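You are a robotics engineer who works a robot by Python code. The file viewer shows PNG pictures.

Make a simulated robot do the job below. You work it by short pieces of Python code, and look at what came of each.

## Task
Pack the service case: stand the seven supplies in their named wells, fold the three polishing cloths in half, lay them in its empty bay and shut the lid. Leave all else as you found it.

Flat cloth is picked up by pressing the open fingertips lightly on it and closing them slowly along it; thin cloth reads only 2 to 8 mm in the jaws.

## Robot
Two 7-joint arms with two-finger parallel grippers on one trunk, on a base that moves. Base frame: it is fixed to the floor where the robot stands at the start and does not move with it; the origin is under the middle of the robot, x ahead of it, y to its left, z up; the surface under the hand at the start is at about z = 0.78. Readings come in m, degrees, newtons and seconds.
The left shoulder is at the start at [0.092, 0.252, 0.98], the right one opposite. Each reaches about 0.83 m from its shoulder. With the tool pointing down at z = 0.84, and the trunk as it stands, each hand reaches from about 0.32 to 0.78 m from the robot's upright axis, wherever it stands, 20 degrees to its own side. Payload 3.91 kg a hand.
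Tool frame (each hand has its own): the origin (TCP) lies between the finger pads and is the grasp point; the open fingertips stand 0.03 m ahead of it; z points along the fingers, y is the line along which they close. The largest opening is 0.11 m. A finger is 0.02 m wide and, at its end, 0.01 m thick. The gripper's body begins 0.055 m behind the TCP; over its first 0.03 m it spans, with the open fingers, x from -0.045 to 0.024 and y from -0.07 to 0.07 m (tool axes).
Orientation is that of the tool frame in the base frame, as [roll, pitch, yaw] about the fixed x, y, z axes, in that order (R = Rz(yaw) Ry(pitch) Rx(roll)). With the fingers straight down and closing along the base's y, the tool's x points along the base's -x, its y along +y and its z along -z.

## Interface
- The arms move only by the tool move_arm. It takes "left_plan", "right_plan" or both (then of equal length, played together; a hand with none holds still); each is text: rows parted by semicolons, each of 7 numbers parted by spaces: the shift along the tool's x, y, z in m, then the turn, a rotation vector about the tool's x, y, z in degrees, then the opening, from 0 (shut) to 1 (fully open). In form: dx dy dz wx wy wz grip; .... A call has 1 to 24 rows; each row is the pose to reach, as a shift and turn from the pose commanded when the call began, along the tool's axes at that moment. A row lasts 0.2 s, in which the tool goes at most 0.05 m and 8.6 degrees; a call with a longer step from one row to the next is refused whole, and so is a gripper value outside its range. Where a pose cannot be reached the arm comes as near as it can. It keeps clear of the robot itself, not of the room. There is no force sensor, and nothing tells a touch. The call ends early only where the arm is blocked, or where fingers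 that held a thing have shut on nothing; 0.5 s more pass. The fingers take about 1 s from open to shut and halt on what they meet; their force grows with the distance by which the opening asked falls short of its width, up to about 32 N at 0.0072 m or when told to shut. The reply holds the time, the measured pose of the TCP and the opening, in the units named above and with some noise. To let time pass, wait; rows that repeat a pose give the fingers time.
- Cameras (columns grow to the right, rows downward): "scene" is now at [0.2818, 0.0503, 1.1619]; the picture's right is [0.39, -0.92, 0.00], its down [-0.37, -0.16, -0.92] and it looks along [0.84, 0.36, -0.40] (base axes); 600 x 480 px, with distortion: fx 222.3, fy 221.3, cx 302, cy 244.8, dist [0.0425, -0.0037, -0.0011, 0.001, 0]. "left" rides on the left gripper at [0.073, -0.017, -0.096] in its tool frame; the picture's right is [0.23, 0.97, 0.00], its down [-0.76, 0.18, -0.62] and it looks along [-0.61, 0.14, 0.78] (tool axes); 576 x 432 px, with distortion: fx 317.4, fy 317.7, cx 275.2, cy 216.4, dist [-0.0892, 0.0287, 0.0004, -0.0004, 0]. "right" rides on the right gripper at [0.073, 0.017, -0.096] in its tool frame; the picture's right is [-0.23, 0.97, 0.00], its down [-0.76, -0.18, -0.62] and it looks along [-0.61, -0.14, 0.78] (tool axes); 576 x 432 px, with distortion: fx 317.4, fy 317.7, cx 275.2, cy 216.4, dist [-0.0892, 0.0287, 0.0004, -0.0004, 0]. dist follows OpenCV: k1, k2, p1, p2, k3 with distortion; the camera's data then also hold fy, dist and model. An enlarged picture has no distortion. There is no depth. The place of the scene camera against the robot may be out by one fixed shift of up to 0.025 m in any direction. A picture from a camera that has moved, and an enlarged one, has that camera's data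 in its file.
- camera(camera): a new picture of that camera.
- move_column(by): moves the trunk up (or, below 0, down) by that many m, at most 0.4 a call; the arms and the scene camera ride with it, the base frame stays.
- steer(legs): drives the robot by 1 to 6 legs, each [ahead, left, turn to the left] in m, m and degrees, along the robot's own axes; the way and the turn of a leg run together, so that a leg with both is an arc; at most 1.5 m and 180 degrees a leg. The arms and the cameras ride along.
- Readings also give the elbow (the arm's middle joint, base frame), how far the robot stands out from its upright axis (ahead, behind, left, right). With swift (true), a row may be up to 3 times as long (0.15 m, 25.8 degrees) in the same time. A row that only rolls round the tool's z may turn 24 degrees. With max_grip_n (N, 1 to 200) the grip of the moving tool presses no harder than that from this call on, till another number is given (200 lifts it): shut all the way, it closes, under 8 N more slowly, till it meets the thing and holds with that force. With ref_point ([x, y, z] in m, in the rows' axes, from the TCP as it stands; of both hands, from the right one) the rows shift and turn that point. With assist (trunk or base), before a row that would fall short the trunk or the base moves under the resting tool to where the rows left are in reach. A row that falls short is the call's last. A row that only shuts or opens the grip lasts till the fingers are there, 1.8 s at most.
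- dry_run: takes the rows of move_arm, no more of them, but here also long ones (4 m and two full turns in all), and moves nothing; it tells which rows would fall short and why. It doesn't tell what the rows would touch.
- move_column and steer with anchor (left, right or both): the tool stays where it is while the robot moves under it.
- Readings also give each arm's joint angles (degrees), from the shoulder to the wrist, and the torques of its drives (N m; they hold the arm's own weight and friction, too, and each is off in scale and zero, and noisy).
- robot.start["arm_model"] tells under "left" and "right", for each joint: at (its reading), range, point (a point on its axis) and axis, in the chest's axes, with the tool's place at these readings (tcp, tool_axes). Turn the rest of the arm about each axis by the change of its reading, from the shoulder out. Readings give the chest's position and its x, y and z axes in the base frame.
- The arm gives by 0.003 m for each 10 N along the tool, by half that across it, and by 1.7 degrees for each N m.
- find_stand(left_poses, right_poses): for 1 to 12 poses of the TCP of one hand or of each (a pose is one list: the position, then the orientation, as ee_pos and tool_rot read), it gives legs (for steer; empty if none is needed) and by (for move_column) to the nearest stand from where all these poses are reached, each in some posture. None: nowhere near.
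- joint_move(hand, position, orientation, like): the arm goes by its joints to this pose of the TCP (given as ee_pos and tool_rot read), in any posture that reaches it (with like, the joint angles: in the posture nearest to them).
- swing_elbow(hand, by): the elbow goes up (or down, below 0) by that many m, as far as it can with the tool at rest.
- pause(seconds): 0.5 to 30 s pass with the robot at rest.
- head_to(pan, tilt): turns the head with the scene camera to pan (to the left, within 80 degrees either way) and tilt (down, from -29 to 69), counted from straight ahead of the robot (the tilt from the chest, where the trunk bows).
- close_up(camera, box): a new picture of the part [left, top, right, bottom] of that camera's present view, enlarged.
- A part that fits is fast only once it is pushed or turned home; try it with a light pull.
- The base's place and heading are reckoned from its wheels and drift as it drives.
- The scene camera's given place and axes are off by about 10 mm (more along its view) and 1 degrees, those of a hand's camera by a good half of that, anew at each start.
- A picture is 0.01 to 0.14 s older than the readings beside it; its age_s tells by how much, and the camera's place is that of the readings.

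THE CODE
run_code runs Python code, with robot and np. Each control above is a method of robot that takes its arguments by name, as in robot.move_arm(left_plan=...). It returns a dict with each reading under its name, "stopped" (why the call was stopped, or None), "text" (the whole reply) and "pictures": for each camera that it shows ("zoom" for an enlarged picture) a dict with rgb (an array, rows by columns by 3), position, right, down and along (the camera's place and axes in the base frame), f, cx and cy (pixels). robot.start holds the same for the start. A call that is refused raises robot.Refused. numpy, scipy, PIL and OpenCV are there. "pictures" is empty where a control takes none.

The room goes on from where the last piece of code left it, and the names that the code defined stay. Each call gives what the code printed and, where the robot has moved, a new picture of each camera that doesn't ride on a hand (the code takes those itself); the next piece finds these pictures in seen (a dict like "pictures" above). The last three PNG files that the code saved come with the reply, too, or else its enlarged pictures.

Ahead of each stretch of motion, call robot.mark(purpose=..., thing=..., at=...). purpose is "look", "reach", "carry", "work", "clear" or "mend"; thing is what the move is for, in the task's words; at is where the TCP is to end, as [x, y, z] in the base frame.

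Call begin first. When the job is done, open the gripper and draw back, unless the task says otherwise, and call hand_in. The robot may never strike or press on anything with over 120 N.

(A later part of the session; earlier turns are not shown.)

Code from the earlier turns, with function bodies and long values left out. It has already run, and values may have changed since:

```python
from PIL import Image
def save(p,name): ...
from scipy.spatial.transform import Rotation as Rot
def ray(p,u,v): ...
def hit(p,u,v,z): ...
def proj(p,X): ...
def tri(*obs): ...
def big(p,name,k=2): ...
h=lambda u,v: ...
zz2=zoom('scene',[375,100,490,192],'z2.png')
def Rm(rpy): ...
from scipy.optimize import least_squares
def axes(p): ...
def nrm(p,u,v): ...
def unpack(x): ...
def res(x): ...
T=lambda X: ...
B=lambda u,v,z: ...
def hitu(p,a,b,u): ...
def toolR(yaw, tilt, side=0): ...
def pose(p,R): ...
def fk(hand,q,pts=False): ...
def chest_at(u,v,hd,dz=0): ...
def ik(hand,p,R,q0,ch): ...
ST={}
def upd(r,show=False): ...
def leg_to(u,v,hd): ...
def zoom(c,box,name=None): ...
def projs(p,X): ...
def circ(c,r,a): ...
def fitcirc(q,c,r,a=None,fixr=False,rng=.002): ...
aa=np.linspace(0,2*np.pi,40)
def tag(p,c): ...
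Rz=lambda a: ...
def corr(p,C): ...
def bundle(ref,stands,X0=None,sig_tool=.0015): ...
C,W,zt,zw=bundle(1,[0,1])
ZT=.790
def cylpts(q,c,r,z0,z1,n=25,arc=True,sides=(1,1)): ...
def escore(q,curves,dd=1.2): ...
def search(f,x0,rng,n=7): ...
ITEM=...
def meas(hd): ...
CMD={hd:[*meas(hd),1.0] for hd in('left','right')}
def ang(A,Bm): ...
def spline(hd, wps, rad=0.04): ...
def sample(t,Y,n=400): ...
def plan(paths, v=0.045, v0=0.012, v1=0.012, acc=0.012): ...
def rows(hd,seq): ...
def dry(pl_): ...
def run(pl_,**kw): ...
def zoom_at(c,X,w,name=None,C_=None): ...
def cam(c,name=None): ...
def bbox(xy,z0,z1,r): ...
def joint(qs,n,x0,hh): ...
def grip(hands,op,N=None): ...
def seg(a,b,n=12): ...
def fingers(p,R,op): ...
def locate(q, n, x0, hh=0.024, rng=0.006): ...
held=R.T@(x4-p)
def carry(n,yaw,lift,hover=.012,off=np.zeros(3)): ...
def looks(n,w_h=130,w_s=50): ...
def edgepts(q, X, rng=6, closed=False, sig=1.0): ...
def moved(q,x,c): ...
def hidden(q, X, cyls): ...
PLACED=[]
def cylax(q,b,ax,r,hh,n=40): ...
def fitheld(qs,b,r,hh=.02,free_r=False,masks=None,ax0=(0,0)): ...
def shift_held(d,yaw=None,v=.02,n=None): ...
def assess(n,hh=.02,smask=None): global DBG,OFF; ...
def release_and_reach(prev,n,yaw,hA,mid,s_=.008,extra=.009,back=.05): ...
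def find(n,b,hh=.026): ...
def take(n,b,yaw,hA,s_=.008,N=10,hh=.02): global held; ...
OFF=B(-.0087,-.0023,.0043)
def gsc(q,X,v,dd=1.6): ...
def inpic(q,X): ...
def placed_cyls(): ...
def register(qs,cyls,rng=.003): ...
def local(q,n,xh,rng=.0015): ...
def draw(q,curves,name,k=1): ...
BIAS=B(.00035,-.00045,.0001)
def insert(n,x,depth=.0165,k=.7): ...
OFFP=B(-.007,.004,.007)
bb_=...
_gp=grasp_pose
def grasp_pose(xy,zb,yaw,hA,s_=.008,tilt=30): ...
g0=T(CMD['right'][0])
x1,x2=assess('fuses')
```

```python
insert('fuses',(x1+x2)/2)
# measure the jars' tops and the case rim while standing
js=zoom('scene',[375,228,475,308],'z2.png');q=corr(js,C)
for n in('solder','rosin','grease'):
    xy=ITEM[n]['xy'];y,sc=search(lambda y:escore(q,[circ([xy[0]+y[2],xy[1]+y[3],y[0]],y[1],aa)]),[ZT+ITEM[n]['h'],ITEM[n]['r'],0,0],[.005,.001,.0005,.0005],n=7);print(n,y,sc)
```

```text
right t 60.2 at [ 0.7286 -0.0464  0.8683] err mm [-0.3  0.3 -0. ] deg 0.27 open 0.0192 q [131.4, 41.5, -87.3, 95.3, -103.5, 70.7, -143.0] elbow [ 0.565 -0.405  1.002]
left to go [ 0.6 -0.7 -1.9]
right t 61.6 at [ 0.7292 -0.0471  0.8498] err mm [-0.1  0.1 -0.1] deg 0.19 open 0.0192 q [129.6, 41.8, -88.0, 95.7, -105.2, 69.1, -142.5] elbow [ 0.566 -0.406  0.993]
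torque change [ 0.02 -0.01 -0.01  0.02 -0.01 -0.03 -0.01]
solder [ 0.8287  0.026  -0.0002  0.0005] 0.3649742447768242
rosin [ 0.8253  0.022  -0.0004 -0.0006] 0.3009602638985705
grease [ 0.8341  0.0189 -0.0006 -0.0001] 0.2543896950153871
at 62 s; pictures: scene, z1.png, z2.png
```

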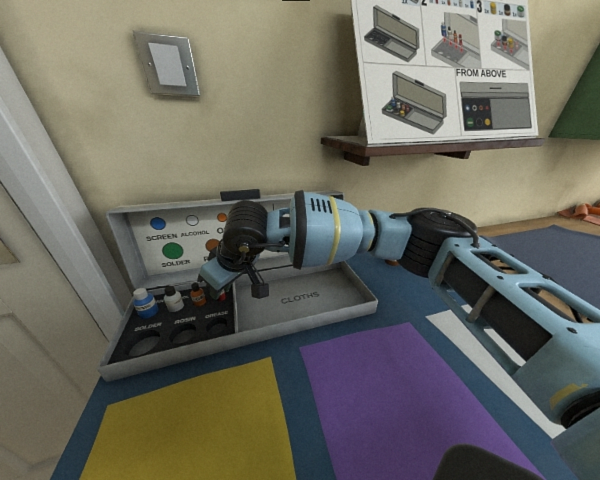

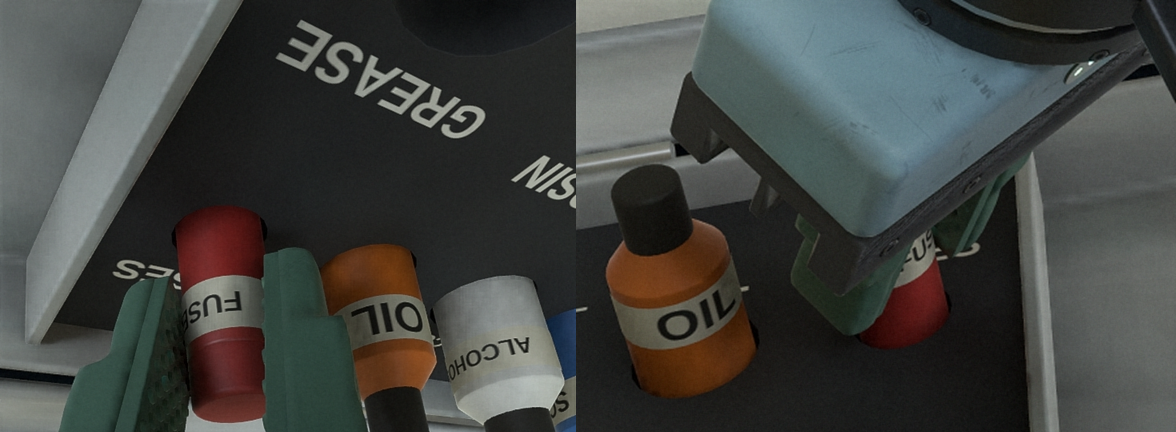

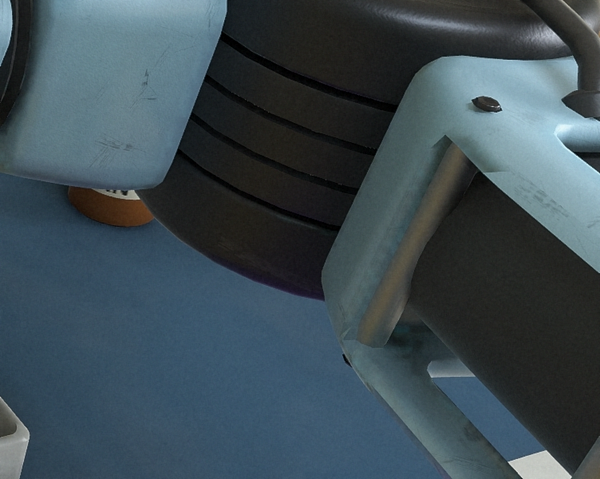

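```python
q=corr(zz2,C)
for n in('solder','rosin','grease'):
    xy=ITEM[n]['xy'];y,sc=search(lambda y:escore(q,[circ([xy[0]+y[2],xy[1]+y[3],y[0]],y[1],aa)]),[ZT+ITEM[n]['h'],ITEM[n]['r'],0,0],[.004,.001,.0005,.0005],n=7);print(n,y,sc)
def release_and_reach(prev,n,yaw,hA,mid,s_=.008,extra=.008,back=.05,pre_b=.02,pre_up=.05,hh=.026):
    PLACED.append(prev)
    p,R,_=CMD['right'];op=2*ITEM[prev]['r']+extra
    robot.mark(purpose="clear",thing=prev,at=(p-R[:,2]*back).tolist())
    grip(['right'],op)
    b=np.array([*ITEM[n]['xy'],ZT])-OFFP
    gp,gR=grasp_pose(b[:2],b[2],yaw,hA,s_);f=gR[:,2]*[1,1,0];pre=gp-f/np.linalg.norm(f)*pre_b+np.array([0,0,pre_up]);o2=2*ITEM[n]['r']+.026
    robot.mark(purpose="reach",thing=n,at=gp.tolist())
    w0=p-R[:,2]*back+np.array([0,0,.005])
    run(plan({'right':[(p-R[:,2]*back*.55,R,op),(w0+B(-.004,-.008,.012),R,op)]+[(a,b_,o2) for a,b_ in mid]+[(pre,gR,o2)]},v=.047,v0=.012,v1=.012,acc=.015))
    return find(n,b,hh)
OFFP=B(-.008,.004,.006);ITEM['grease']['r']=.0188
bb_=release_and_reach('fuses','grease',-15,.037,[(B(.665,-.22,.935),toolR(20,30)),(B(.69,-.52,.91),toolR(-8,30))],pre_b=.045,pre_up=.028,hh=.018)
```

```text
solder [0.8281 0.0254 0.0005 0.0004] 0.6217843693978088
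rosin [0.831  0.0218 0.0005 0.0004] 0.6269016621653252
grease [ 0.8345  0.0187  0.0006 -0.0004] 0.6734820737345457
right t 62.2 at [ 0.7294 -0.0476  0.8506] err mm [ 0.1 -0.4  0.7] deg 0.19 open 0.0273 q [129.7, 41.8, -87.9, 95.7, -105.1, 69.2, -142.5] elbow [ 0.566 -0.406  0.994]
right t 66.1 at [ 0.7695 -0.605   0.8683] err mm [-0.1 -0.6  0.2] deg 0.26 open 0.063 q [136.9, 94.5, -89.8, 86.3, -105.6, 74.1, -148.8] elbow [ 0.378 -0.636  0.98 ]
held [ 0.8264 -0.6181  0.7814] lean deg [-0.4 -1. ] r 18.8 n 83 med 0.08
expected [ 0.8241 -0.6163  0.784 ] by size [ 0.8264 -0.6181  0.7814] by table [ 0.8234 -0.6168  0.784 ]
at 66 s; pictures: scene, z1.png
```

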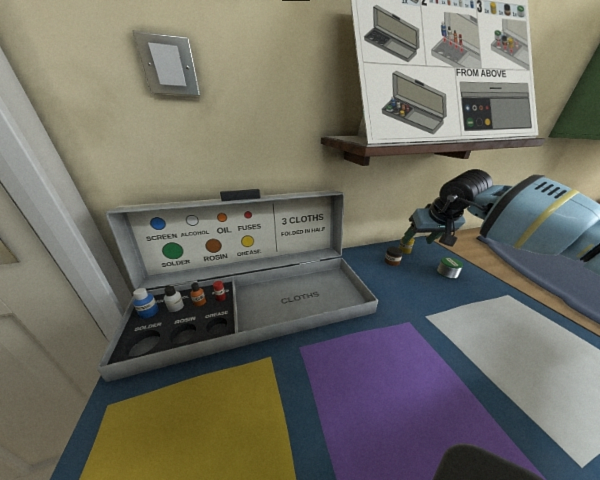

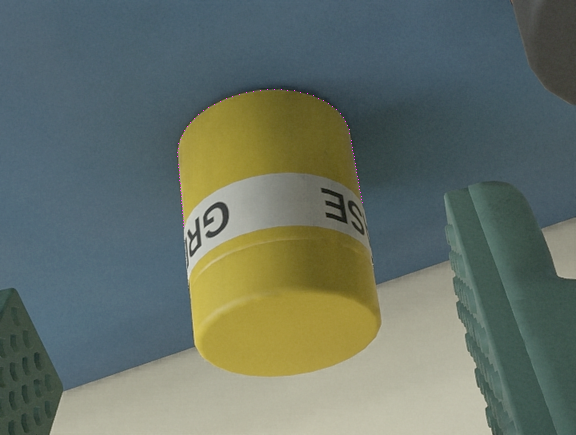

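```python
take('grease',bb_,-15,.037,N=12,hh=.016)
g0=T(CMD['right'][0])
def carry(n,yaw,lift,hover=.012,off=np.zeros(3),zmid=.915):
    wR=toolR(yaw,30);hov=np.array([*W[n][:2],zw+hover])+off-wR@held;hv=T(hov)
    wp=lift+[(B(hv[0],hv[1]-.14,zmid),toolR(yaw*.85,30),0),(B(hv[0],hv[1]-.016,hv[2]+.028),toolR(yaw,30),0),(hov,wR,0)]
    robot.mark(purpose="carry",thing=n+" to its well",at=(hov-np.array([0,0,hover+.017])).tolist())
    return plan({'right':wp},v=.047,v0=.015,v1=.01,acc=.015)
pl_=carry('grease',-20,[(B(g0[0]-.025,g0[1]+.004,g0[2]+.025),toolR(-15,30),0),(B(.715,-.58,.91),toolR(-14,30),0),(B(.66,-.42,.92),toolR(-14,30),0)],hover=.007,off=-OFF)
print(robot.dry_run(right_plan=rows('right',pl_['right']))['text'],len(pl_['right']))
for p,R,g in pl_['right']:print(T(p+R@held).round(3),end=' ')
```

```text
right t 67.4 at [ 0.814  -0.6161  0.8389] err mm [-0.3 -0.3  0.1] deg 0.39 open 0.0543 q [132.9, 87.3, -92.0, 73.2, -103.1, 66.8, -152.7] elbow [ 0.415 -0.616  0.983]
right t 69.3 at [ 0.8142 -0.616   0.8389] err mm [-0.  -0.2  0.1] deg 0.31 open 0.0369 q [132.9, 87.3, -92.0, 73.2, -103.1, 66.8, -152.7] elbow [ 0.416 -0.615  0.983]
held [ 0.827  -0.6192  0.7823] lean deg [-0.2 -0.6] r 18.8 n 83 med 0.07
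held [ 0.0176 -0.0002  0.0549]
every row is in reach 18
[ 0.816 -0.617  0.793] [ 0.795 -0.614  0.812] [ 0.76  -0.602  0.837] [ 0.724 -0.58   0.854] [ 0.701 -0.541  0.859] [ 0.686 -0.498  0.862] [ 0.676 -0.453  0.863] [ 0.671 -0.408  0.864] [ 0.667 -0.362  0.863] [ 0.665 -0.316  0.863] [ 0.662 -0.271  0.862] [ 0.661 -0.225  0.86 ] [ 0.661 -0.179  0.859] [ 0.66  -0.134  0.857] [ 0.66  -0.088  0.852] [ 0.66  -0.051  0.843] [ 0.66  -0.037  0.823] [ 0.66  -0.033  0.814]
at 69 s; pictures: scene, z0.png
```

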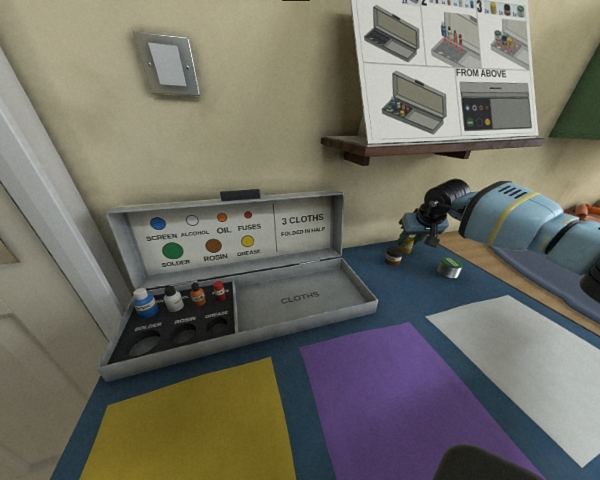

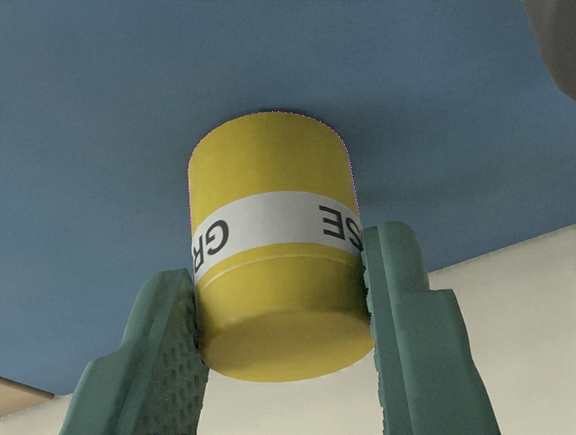

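```python
ITEM['grease']['r']=.0186
run(pl_)
x1,x2=assess('grease',hh=.016)
```

```text
STOPPED stopped in row 5 (right hand): the held thing left the tool; the commanded pose is now the measured one
time: 70.7
left_ee_pos: [0.17, 0.3567, 1.059]
left_tool_rot: [-180.0, 0.4, -132.4]
left_opening: 0.1101
left_joint angles: [23.4, 132.8, 46.7, 114.8, 138.5, -92.5, 49.2]
left_joint torques: [8.61, 6.75, 5.05, -5.21, 0.07, -0.03, -0.02]
left_elbow: [-0.137, 0.3449, 1.211]
right_ee_pos: [0.8812, -0.2342, 0.9107]
right_tool_rot: [-180.0, 30.0, -170.1]
right_opening: 0.0249
right_joint angles: [142.5, 100.9, -86.3, 102.9, -107.4, 85.7, -142.6]
right_joint torques: [4.85, -4.96, 9.05, 0.01, -0.24, -0.29, -0.02]
right_elbow: [0.5781, -0.4532, 0.9729]
right joints allow a turn about the tool's z of: [310.0, -30.0]
trunk travel left (down, up): [-0.239, 0.276]
robot x, y, heading: [0.1042, -0.1029, 47.7]
stands out: [0.46, 0.32, 0.56, 0.7]
chest position: [0.1571, -0.0473, 0.9921]
chest axes: [[0.5384, 0.5925, -0.5992], [-0.74, 0.6726, 0.0002], [0.4032, 0.4433, 0.8006]]
head pan, tilt: [-42.0, 30.0]
stopped in row 5 (right hand): the held thing left the tool; the commanded pose is now the measured one
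Traceback (most recent call last):
  File "code43", line 2, in <module>
    run(pl_)
    ~~~^^^^^
  File "code16", line 48, in run
    raise RuntimeError('stopped')
RuntimeError: stopped
at 71 s; pictures: scene
```

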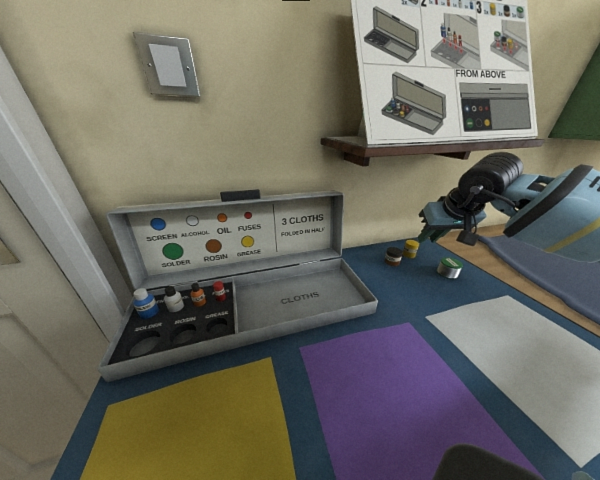

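```python
CMD['right'][2]=ST['right_opening']/.11
cam('scene');cam('right','r.png')
js=zoom('scene',[375,220,465,292],'z2.png');q=corr(js,C)
x,sc=search(lambda x:escore(q,cylpts(q,x,.0186,ZT,ZT+.028)),ITEM['grease']['xy'],[.04,.04],n=41);print(T([*x,0]),T([*ITEM['grease']['xy'],0]),sc)
draw(q,cylpts(q,x,.0186,ZT,ZT+.028),'z2.png');print(T(meas('right')[0]))
```

```text
[ 0.791 -0.609  0.   ] [ 0.8161 -0.6123  0.    ] 0.8374068726075028
[ 0.7099 -0.5722  0.9107]
at 72 s; pictures: r.png, z2.png
```

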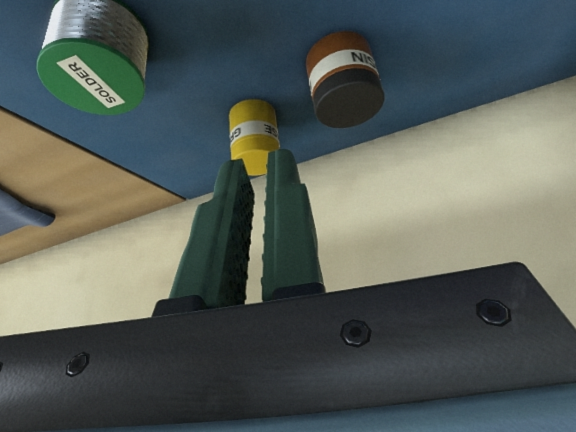

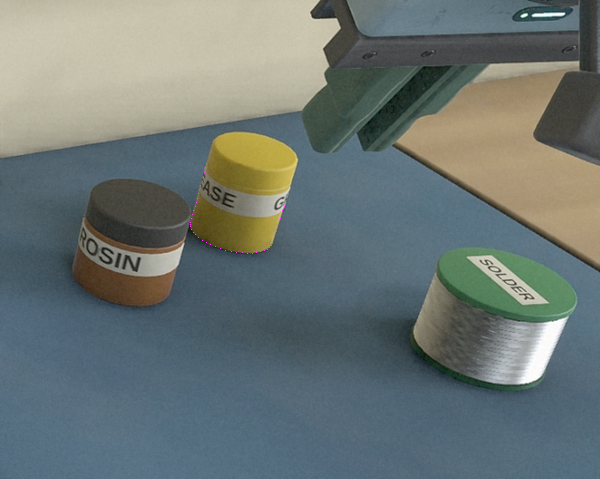

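```python
ITEM['grease']['xy']=x
b=np.array([*x,ZT])-B(-.009,.0055,.0075)
b=find('grease',b,.018)
gp,gR=grasp_pose(b[:2],b[2],-15,.034,.012)
robot.mark(purpose="mend",thing="grease jar",at=gp.tolist())
g=T(gp)
run(plan({'right':[(B(g[0]-.04,g[1]+.009,g[2]+.035),gR,.062),(gp,gR,.056)]},v=.025,v0=.01,v1=.007,acc=.008))
cam('right');z=zoom_at('right',bbox(b[:2],b[2],b[2]+.044,.03),110);q=corr(z,C)
xx=fitheld([q],b,.0186,.014);p,R=meas('right');print(R.T@(xx[:3]+[0,0,.034]-p));draw(q,cylax(q,xx[:3],np.r_[xx[3:5],1],xx[5],.016),'z1.png')
```

```text
held [ 0.7984 -0.613   0.7821] lean deg [-0.4 -0.8] r 18.6 n 83 med 0.1
expected [ 0.8    -0.6145  0.7825] by size [ 0.7984 -0.613   0.7821] by table [ 0.798  -0.6128  0.7825]
right t 73.7 at [ 0.7896 -0.6117  0.8313] err mm [ 0.1 -0.1 -0.6] deg 0.18 open 0.057 q [133.8, 91.8, -93.8, 80.7, -104.3, 66.5, -149.6] elbow [ 0.392 -0.629  0.981]
held [ 0.8015 -0.6163  0.7823] lean deg [-0.3 -0.9] r 18.6 n 83 med 0.11
[-0.0036 -0.0017  0.0192]
at 74 s; pictures: scene, z1.png
```

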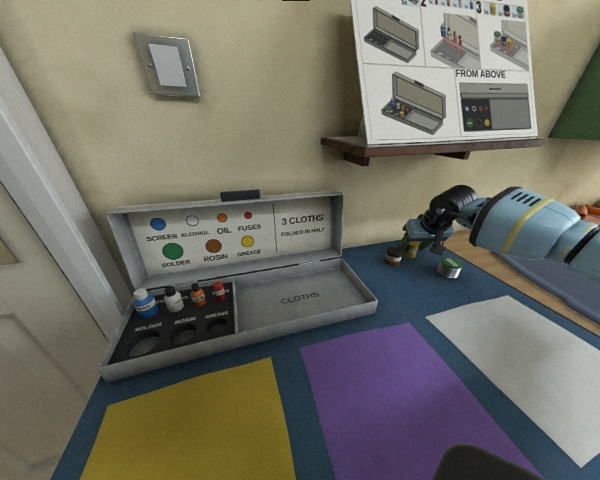

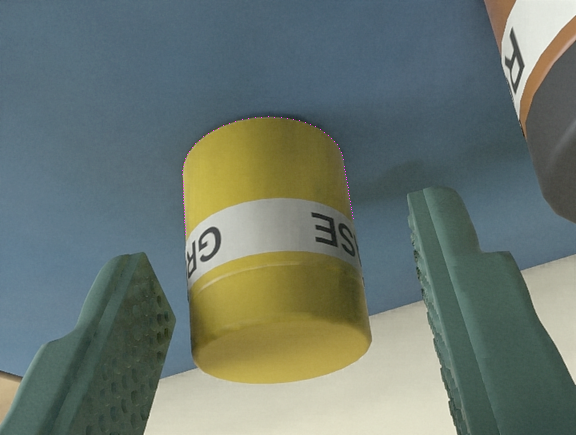

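```python
p,R,g=CMD['right'];p2=p+R@np.array([-.004,-.0016,.0012])
run({'right':[(p2,R,.05/.11)]})
grip(['right'],0,20)
cam('right');z=zoom_at('right',bbox(xx[:2],xx[2],xx[2]+.044,.03),110);q=corr(z,C)
xx=fitheld([q],xx[:3],.0186,.014);p,R=meas('right');held=R.T@(xx[:3]-p);print(held,R.T@(xx[:3]+[0,0,.034]-p));draw(q,cylax(q,xx[:3],np.r_[xx[3:5],1],xx[5],.016),'z0.png')
g0=T(CMD['right'][0])
def carry(n,yaw,lift,hover=.012,off=np.zeros(3),zmid=.91):
    wR=toolR(yaw,30);hov=np.array([*W[n][:2],zw+hover])+off-wR@held;hv=T(hov)
    wp=lift+[(B(hv[0],hv[1]-.14,zmid),toolR(yaw*.85,30),0),(B(hv[0],hv[1]-.016,hv[2]+.028),toolR(yaw,30),0),(hov,wR,0)]
    robot.mark(purpose="carry",thing=n+" to its well",at=(hov-np.array([0,0,hover+.017])).tolist())
    return plan({'right':wp},v=.042,v0=.007,v1=.008,acc=.009)
run(carry('grease',-20,[(B(g0[0]-.012,g0[1]+.002,g0[2]+.022),toolR(-15,30),0),(B(.71,-.585,.90),toolR(-14,30),0),(B(.66,-.42,.91),toolR(-14,30),0)],hover=.007,off=-OFF))
x1,x2=assess('grease',hh=.014)
```

```text
right t 74.5 at [ 0.793  -0.6142  0.8329] err mm [-0.   0.1  0.1] deg 0.18 open 0.0498 q [133.7, 91.3, -93.6, 79.5, -104.0, 66.5, -150.4] elbow [ 0.395 -0.627  0.981]
right t 75.7 at [ 0.7931 -0.6141  0.8328] err mm [ 0.   0.2 -0. ] deg 0.23 open 0.0366 q [133.7, 91.3, -93.6, 79.5, -104.0, 66.5, -150.4] elbow [ 0.395 -0.627  0.981]
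held [ 0.8015 -0.6158  0.7828] lean deg [-0.3 -0.6] r 18.6 n 83 med 0.09
[ 0.0172 -0.0003  0.0477] [0.0004 0.0002 0.0181]
right t 80.4 at [ 0.6517 -0.0301  0.8641] err mm [-0.3 -0.2  0.1] deg 0.26 open 0.0366 q [139.5, 24.0, -98.6, 97.9, -106.0, 98.4, -64.6] elbow [ 0.567 -0.306  1.048]
reg mm [ 0.7 -0.6  0.9] 0.536 185
true-told mm [-7.9  0.7  7.1]
held [ 0.6524 -0.0326  0.8209] lean deg [ 0.2 -0.3] r 18.6 n 83 med 0.21
 local [-0.06 -0.01] 103 0.493
 local [-0.18  0.01] 107 0.38
held [ 0.6525 -0.0326  0.8209] lean deg [ 0.2 -0.3] r 18.6 n 83 med 0.21
held [ 0.6529 -0.0329  0.8205] lean deg [-0.  -0.3] r 18.67 n 151 med 0.3
to go mm: hand [-0.8  0.7 -7.6] both [-1.2  0.9 -7.2]
at 80 s; pictures: scene, z0.png, t.png, z1.png
```

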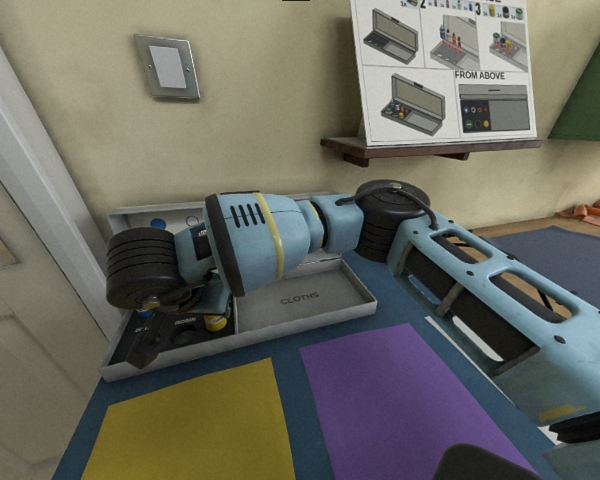

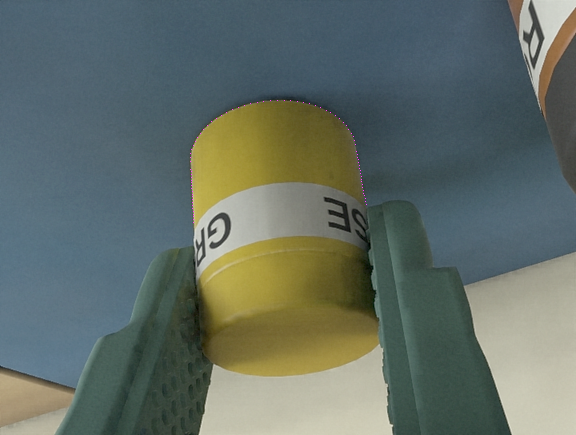

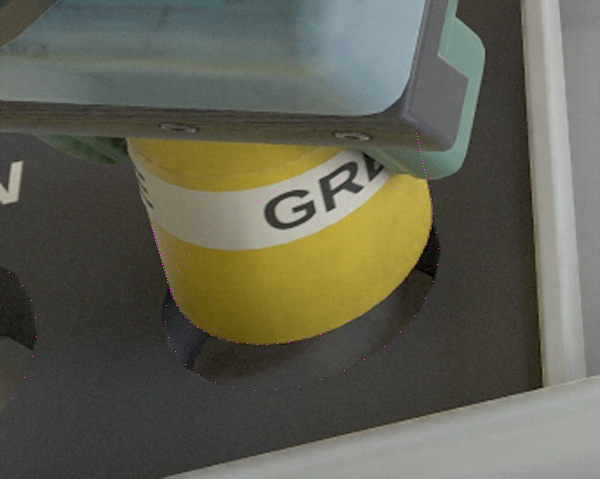

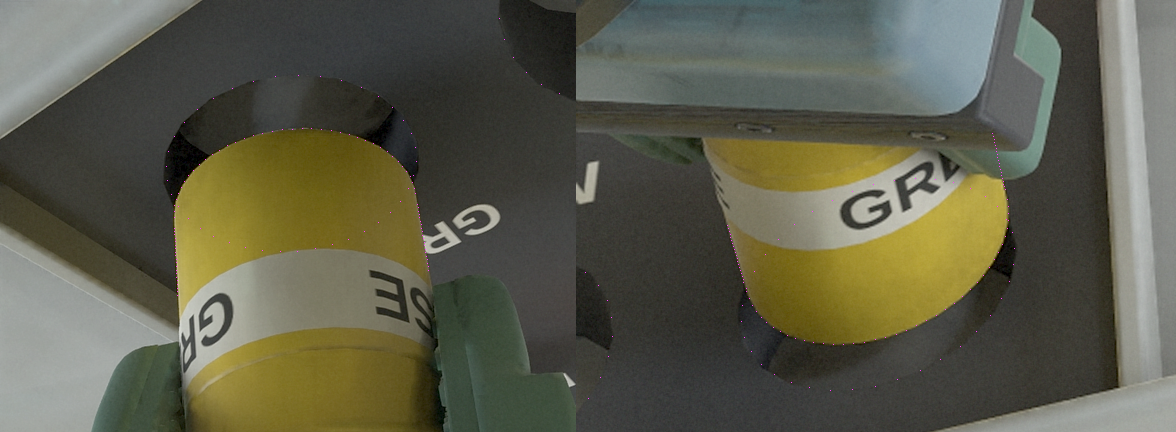

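```python
BIAS=B(-.0001,-.0001,.0002)
insert('grease',x1*.3+x2*.7,depth=.016)
```

```text
right t 81.2 at [ 0.6506 -0.0297  0.8581] err mm [-0.1 -0.6 -0.5] deg 0.29 open 0.0366 q [139.0, 23.9, -98.8, 98.2, -106.4, 98.2, -64.1] elbow [ 0.567 -0.305  1.045]
left to go [ 0.   0.4 -1.3]
right t 82.4 at [ 0.6505 -0.0286  0.8409] err mm [-0.2  0.2 -0.4] deg 0.2 open 0.0366 q [137.4, 23.7, -99.8, 98.3, -107.9, 97.1, -63.1] elbow [ 0.569 -0.303  1.036]
torque change [ 0.24 -0.78  0.2  -0.04 -0.02  0.   -0.03]
at 82 s; pictures: scene, z1.png
```

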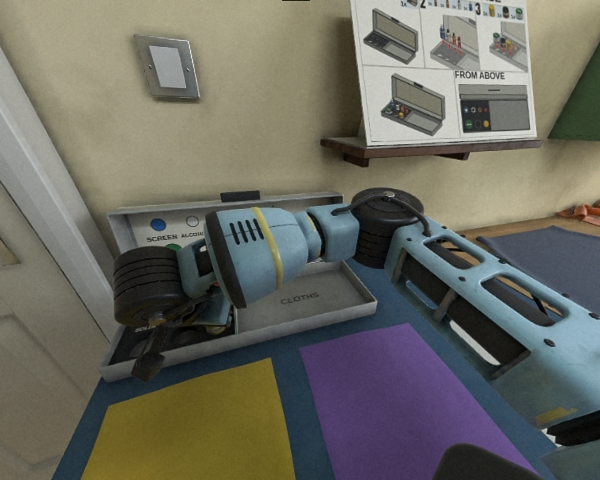

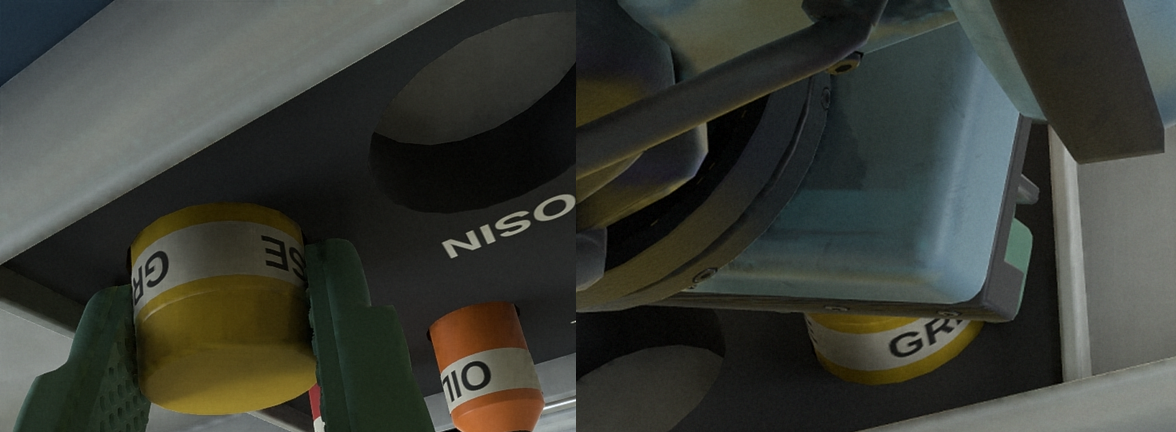

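```python
OFFP=B(-.008,.005,.0078)
bb_=release_and_reach('grease','rosin',-12,.034,[(B(.63,-.2,.92),toolR(-16,30)),(B(.68,-.42,.905),toolR(-12,30))],s_=.012,extra=.006,pre_b=.035,pre_up=.038,hh=.016)
```

```text
right t 83.0 at [ 0.6505 -0.0286  0.841 ] err mm [-0.3  0.3 -0.3] deg 0.2 open 0.0435 q [137.4, 23.7, -99.7, 98.3, -107.9, 97.1, -63.1] elbow [ 0.569 -0.303  1.036]
right t 86.7 at [ 0.7359 -0.5317  0.8693] err mm [-0.2 -0.9 -0.5] deg 0.19 open 0.0705 q [142.6, 96.7, -94.8, 102.8, -108.3, 78.0, -137.4] elbow [ 0.367 -0.64   0.975]
held [ 0.7807 -0.5373  0.7817] lean deg [-0.2 -0.8] r 21.7 n 81 med 0.13
expected [ 0.7794 -0.5376  0.7822] by size [ 0.7807 -0.5373  0.7817] by table [ 0.7801 -0.5372  0.7822]
at 87 s; pictures: scene, z1.png
```

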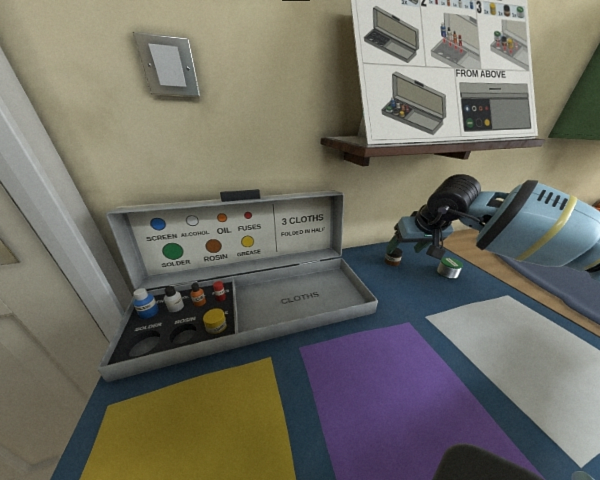

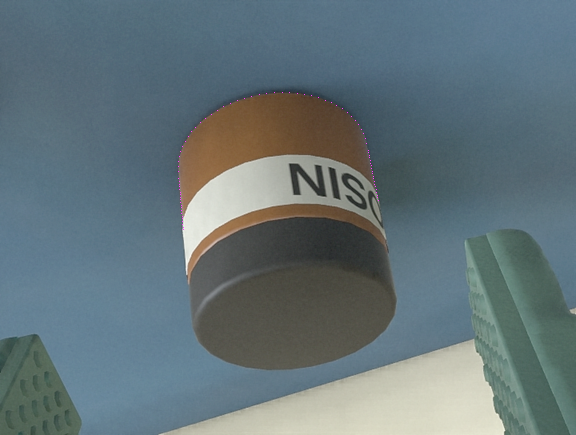

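```python
def carry(n,yaw,lift,hover=.012,off=np.zeros(3),zmid=.915):
    wR=toolR(yaw,30);hov=np.array([*W[n][:2],zw+hover])+off-wR@held;hv=T(hov)
    wp=lift+[(B(hv[0]-.006,hv[1]-.14,zmid),toolR(yaw*.85,30),0),(B(hv[0],hv[1]-.018,hv[2]+.04),toolR(yaw,30),0),(B(hv[0],hv[1]-.001,hv[2]+.018),wR,0),(hov,wR,0)]
    robot.mark(purpose="carry",thing=n+" to its well",at=(hov-np.array([0,0,hover+.017])).tolist())
    return plan({'right':wp},v=.042,v0=.007,v1=.006,acc=.009)
take('rosin',bb_,-12,.034,s_=.012,N=20,hh=.013)
g0=T(CMD['right'][0])
run(carry('rosin',-23,[(B(g0[0]-.012,g0[1]+.004,g0[2]+.025),toolR(-12,30),0),(B(.70,-.48,.90),toolR(-12,30),0),(B(.66,-.35,.912),toolR(-14,30),0)],hover=.007,off=-OFF))
x1,x2=assess('rosin',hh=.013)
```

```text
right t 87.9 at [ 0.7716 -0.5368  0.8315] err mm [ 0.  -0.4 -0.1] deg 0.27 open 0.0606 q [138.1, 92.2, -98.1, 94.7, -108.5, 69.4, -138.3] elbow [ 0.391 -0.629  0.979]
right t 88.8 at [ 0.7716 -0.5368  0.8315] err mm [ 0.  -0.4 -0.1] deg 0.28 open 0.0429 q [138.0, 92.2, -98.1, 94.7, -108.5, 69.4, -138.3] elbow [ 0.391 -0.629  0.979]
held [ 0.7819 -0.5386  0.7816] lean deg [-0.1 -1. ] r 21.7 n 80 med 0.22
held [ 0.0165 -0.0002  0.0479]
right t 93.4 at [0.651  0.0313 0.8631] err mm [0.1 0.2 0.1] deg 0.15 open 0.0426 q [140.3, 12.4, -100.2, 84.1, -103.0, 97.8, -64.0] elbow [ 0.553 -0.24   1.051]
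reg mm [ 0.  -1.5 -0.9] 0.526 165
true-told mm [-7.9 -0.8  6.2]
held [0.6525 0.0262 0.8193] lean deg [ 0.8 -0.6] r 21.7 n 82 med 0.2
 local [-0.   -0.03] 99 0.509
 local [-0.11 -0.11] 100 0.373
held [0.6525 0.0262 0.8192] lean deg [ 0.8 -0.6] r 21.7 n 82 med 0.18
held [0.6522 0.0264 0.8197] lean deg [ 0.3 -0.3] r 21.61 n 140 med 0.3
to go mm: hand [-0.7  1.6 -5.9] both [-0.4  1.4 -6.4]
at 93 s; pictures: scene, z0.png, t.png, z1.png
```

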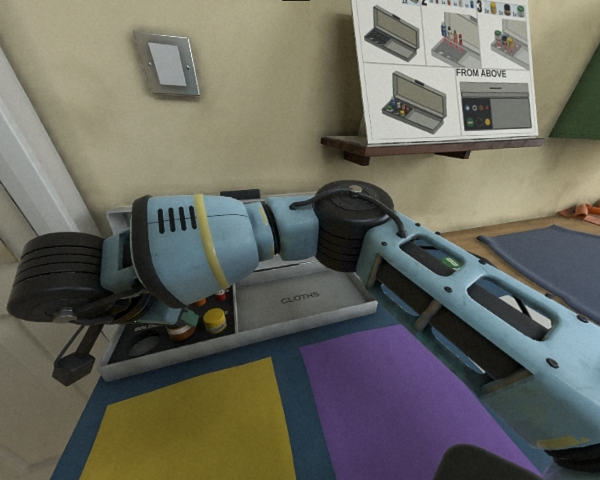

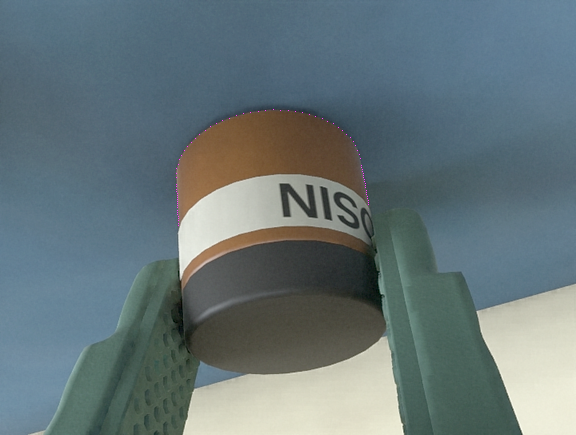

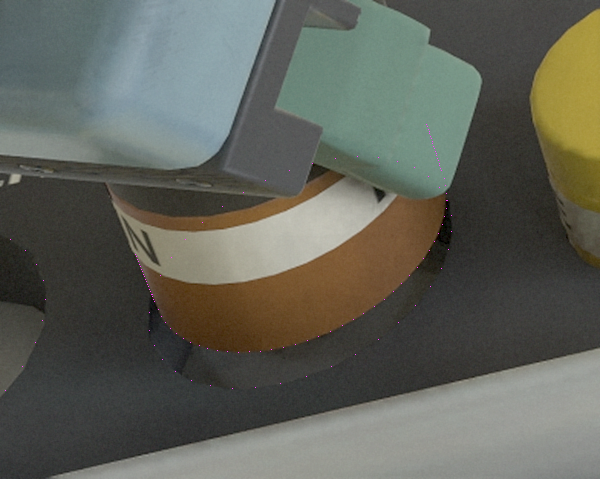

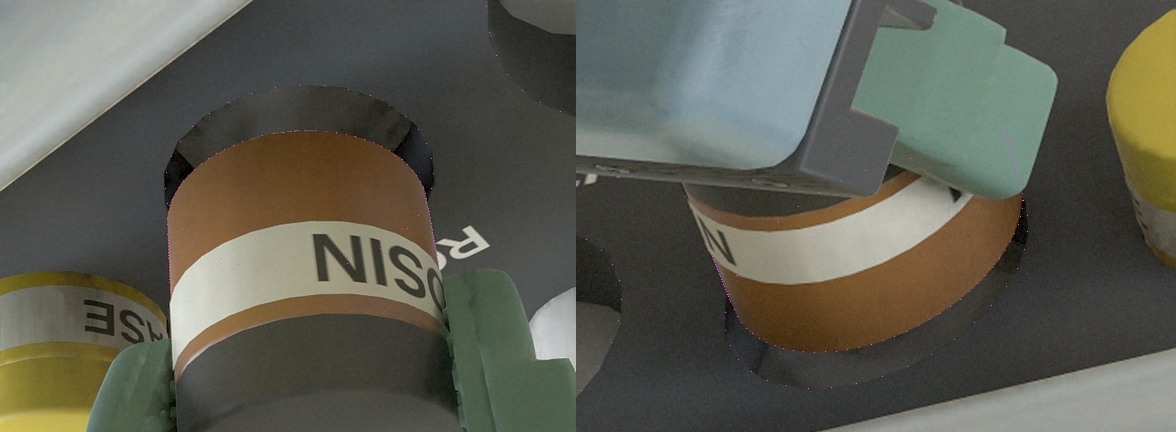

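```python
insert('rosin',x1*.4+x2*.6,depth=.016)
```

```text
right t 94.1 at [0.6507 0.0326 0.8583] err mm [ 0.1 -0.3 -0.4] deg 0.15 open 0.0426 q [139.9, 12.2, -100.4, 84.0, -103.3, 97.5, -63.7] elbow [ 0.554 -0.238  1.048]
left to go [-0.2  0.2 -1.4]
right t 95.6 at [0.6501 0.0327 0.8415] err mm [-0.3 -0.2  0.2] deg 0.15 open 0.0426 q [138.4, 12.1, -101.2, 84.4, -104.4, 96.4, -62.7] elbow [ 0.555 -0.237  1.04 ]
torque change [-0.3   0.14 -0.09  0.19  0.02  0.04 -0.02]
at 96 s; pictures: scene, z1.png
```

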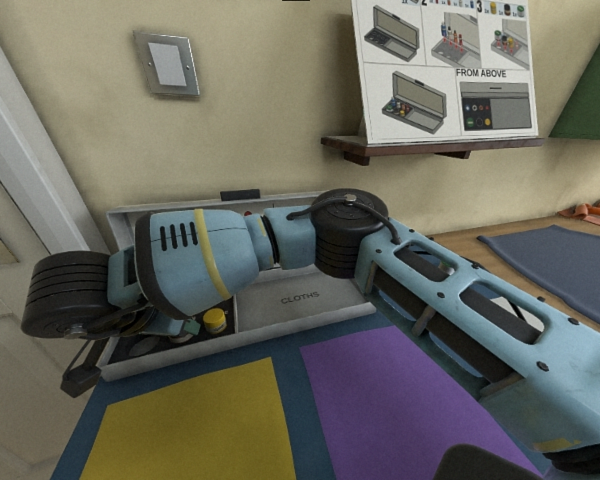

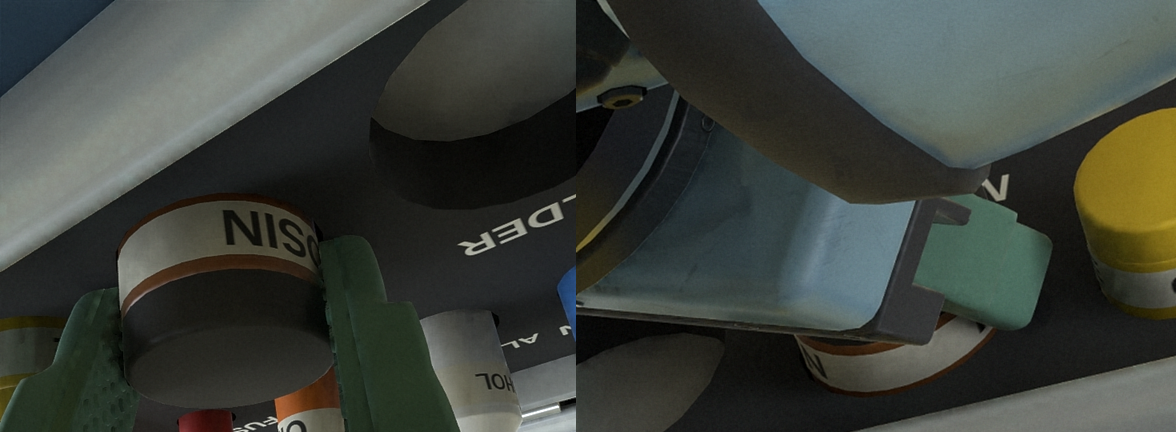

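```python
OFFP=B(-.007,.005,.008)
bb_=release_and_reach('rosin','solder',-28,.033,[(B(.62,-.18,.92),toolR(-22,30)),(B(.63,-.48,.90),toolR(-25,30))],s_=.011,extra=.006,pre_b=.03,pre_up=.04,hh=.004)
```

```text
right t 96.1 at [0.6502 0.0327 0.8414] err mm [-0.2 -0.3  0.1] deg 0.15 open 0.0498 q [138.4, 12.1, -101.2, 84.4, -104.4, 96.4, -62.7] elbow [ 0.555 -0.237  1.04 ]
right t 100.5 at [ 0.651  -0.6332  0.8712] err mm [-0.4 -0.  -0.3] deg 0.2 open 0.0759 q [145.9, 113.0, -91.8, 108.8, -112.7, 85.9, -135.0] elbow [ 0.28  -0.661  0.946]
held [ 0.6924 -0.6531  0.7779] lean deg [ 0.3 -1.7] r 25.6 n 83 med 0.08
expected [ 0.6868 -0.6498  0.782 ] by size [ 0.6924 -0.6531  0.7779] by table [ 0.6887 -0.6505  0.782 ]
at 101 s; pictures: scene, z1.png
```

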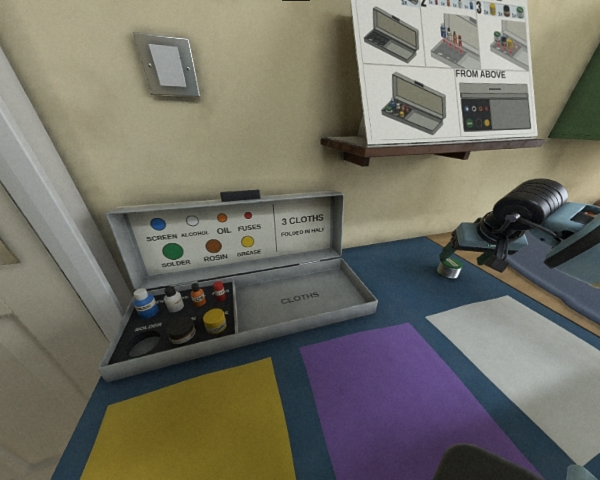

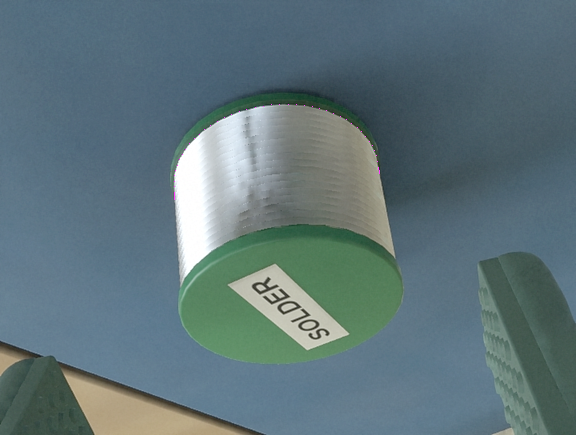

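```python
zq=zoom_at('right',bbox(bb_[:2],.78,.82,.028),110);q=corr(zq,C)
def spool(q,x,R_=.0256):
    o=q['position'];b=np.arctan2(o[1]-x[1],o[0]-x[0])
    return [circ(x[:3],R_,np.linspace(b-1.3,b+1.3,40))]+cylpts(q,x,x[3],x[2]+x[4],x[2]+.03,n=40)+[circ([x[0],x[1],x[2]+x[5]],R_,np.linspace(b+1.7,b+2*np.pi-1.7,40))]
def fitcurves(q,cur,x,rngs=(6,4,3,2.5),prior=None):
    for rng in rngs:
        D=[edgepts(q,X,rng) for X in cur(q,x)]
        f=lambda y:np.concatenate([((projs(q,X[ok])-E[ok])*n[ok]).sum(1) for X,(E,n,ok) in zip(cur(q,y),D) if ok.any()]+([prior(y)] if prior else []))/.7
        so=least_squares(f,x,x_scale=.001,loss='cauchy');x=so.x
    print(len(so.fun),np.median(np.abs(so.fun)));return x
xs=fitcurves(q,spool,np.r_[B(.6868,-.6493,.7815),.0247,.003,.038]);print(T(xs[:3]),xs[3:])
draw(q,spool(q,xs),'z1.png',2)
```

```text
148 0.6380216965929838
[ 0.6911 -0.6525  0.7755] [0.0254 0.0042 0.0398]
at 101 s; pictures: z1.png
```

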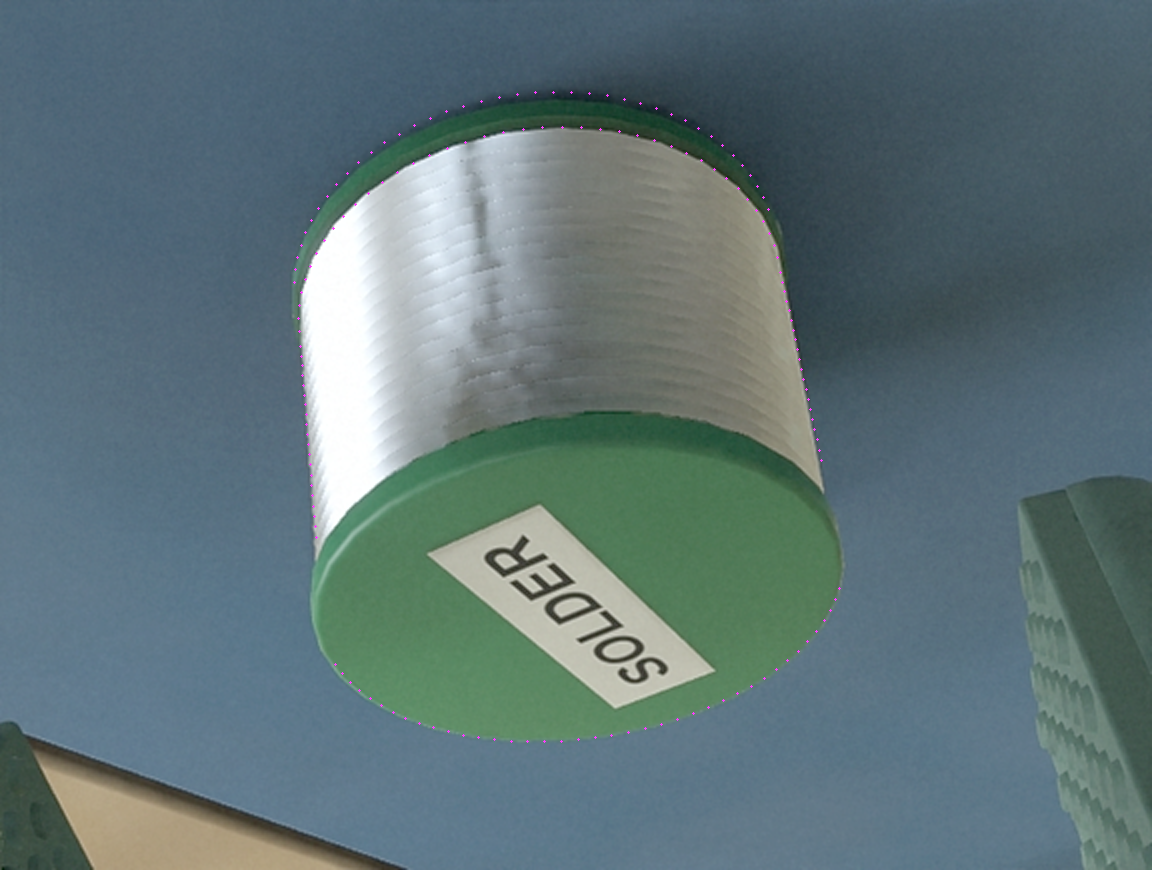

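```python
b=B(.689,-.651,.780)
gp,gR=grasp_pose(b[:2],b[2],-28,.033,.011)
run(plan({'right':[(gp,gR,.068)]},v=.025,v0=.012,v1=.007))
grip(['right'],0,25)
cam('right');z=zoom_at('right',bbox(b[:2],b[2],b[2]+.04,.034),110);q=corr(z,C)
xx=fitheld([q],b+[0,0,.003],.0249,.014);p,R=meas('right');held=R.T@(xx[:3]-p);print(held,R.T@(xx[:3]+[0,0,.030]-p));draw(q,cylax(q,xx[:3],np.r_[xx[3:5],1],xx[5],.016),'z0.png',2)
```

```text
right t 101.8 at [ 0.68   -0.6478  0.8291] err mm [-0.6 -0.2 -0.4] deg 0.2 open 0.0687 q [142.7, 110.1, -97.8, 101.9, -113.7, 76.1, -135.0] elbow [ 0.295 -0.66   0.953]
right t 102.5 at [ 0.6801 -0.6479  0.8291] err mm [-0.6 -0.3 -0.4] deg 0.2 open 0.051 q [142.6, 110.1, -97.7, 101.9, -113.7, 76.1, -135.0] elbow [ 0.295 -0.66   0.953]
held [ 0.6895 -0.6519  0.782 ] lean deg [ 0.3 -1.4] r 24.9 n 82 med 0.07
[0.0144 0.0001 0.046 ] [-0.0004  0.0006  0.0199]
at 103 s; pictures: scene, z0.png
```

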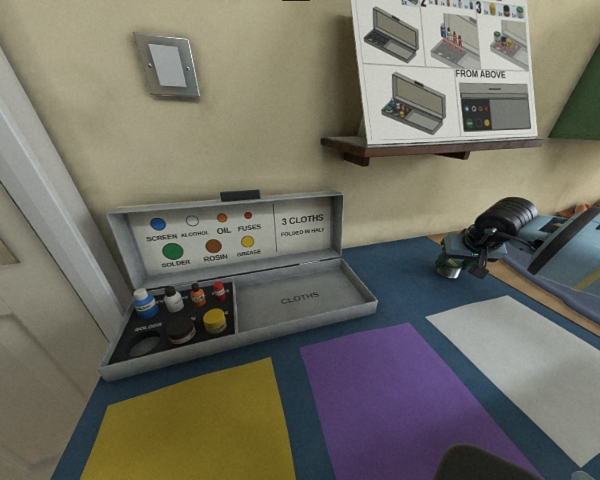

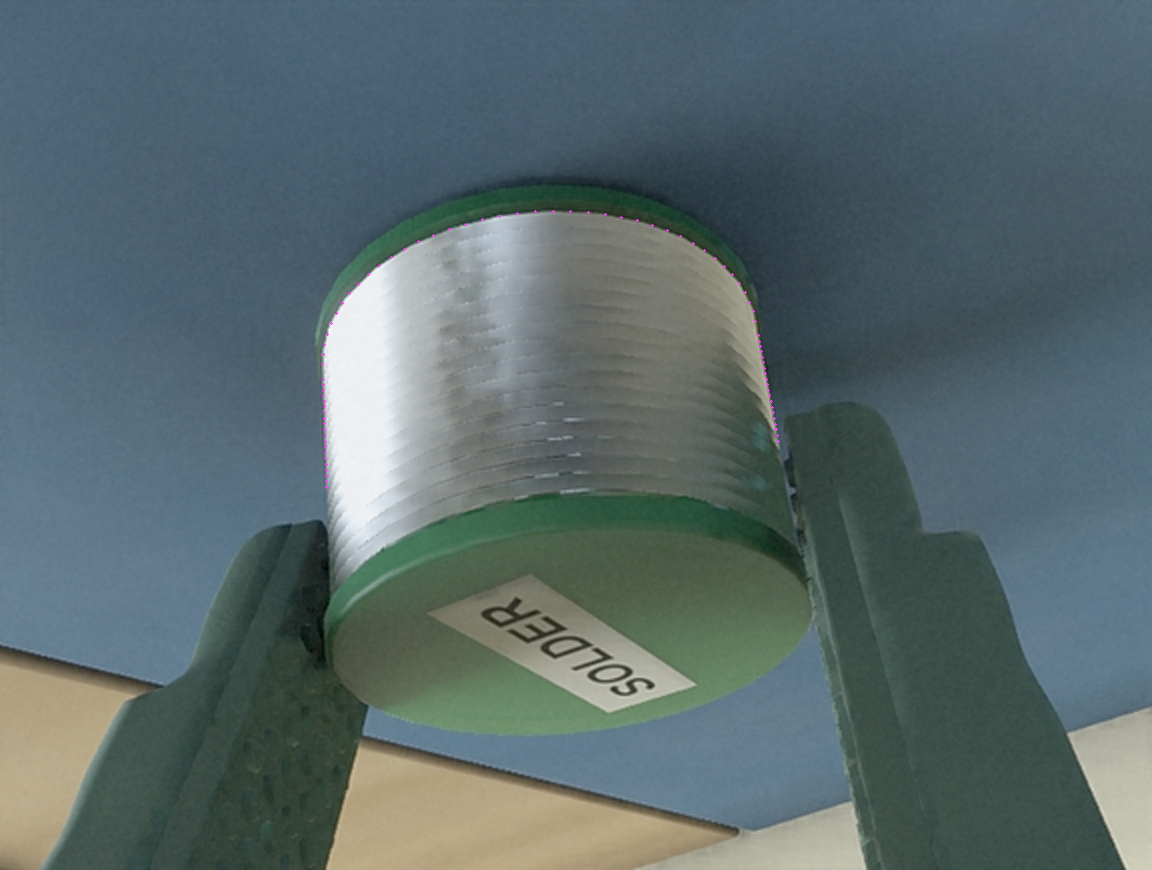

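```python
ITEM['solder']['r']=.0249
_local=local
def local(q,n,xh,rng=.0015):
    xh=np.array(xh)
    if n=='solder':xh[2]-=.003;xh[5]+=.0008
    return _local(q,n,xh,rng)
g0=T(CMD['right'][0]);OFF=B(-.008,-.002,.0056)
pl_=carry('solder',-32,[(B(g0[0]-.006,g0[1]+.005,g0[2]+.03),toolR(-28,30),0),(B(.65,-.56,.895),toolR(-27,30),0),(B(.645,-.35,.912),toolR(-27,30),0)],hover=.010,off=-OFF,zmid=.92)
print(len(pl_['right']));print(robot.dry_run(right_plan=rows('right',pl_['right'][::2]+pl_['right'][-1:]))['text'])
run(pl_)
x1,x2=assess('solder',hh=.012)
```

```text
24
every row is in reach
right t 107.8 at [0.6505 0.1001 0.8651] err mm [-0.7  0.   0.4] deg 0.36 open 0.0507 q [140.3, -4.2, -103.9, 59.5, -97.6, 98.0, -64.1] elbow [ 0.514 -0.152  1.05 ]
reg mm [-0.2 -0.5 -0.4] 0.483 104
true-told mm [-8.2 -2.5  5.2]
held [0.651  0.0921 0.8233] lean deg [ 0.5 -0.3] r 24.9 n 81 med 0.19
 local [ 0.06 -0.  ] 91 0.46
 local [-0.15  0.02] 99 0.427
held [0.651  0.092  0.8233] lean deg [ 0.5 -0.3] r 24.9 n 81 med 0.2
held [0.6515 0.0915 0.8229] lean deg [0.1 0. ] r 25.03 n 140 med 0.26
to go mm: hand [  1.1   0.6 -10. ] both [ 0.6  1.1 -9.6]
at 108 s; pictures: scene, t.png, z1.png
```

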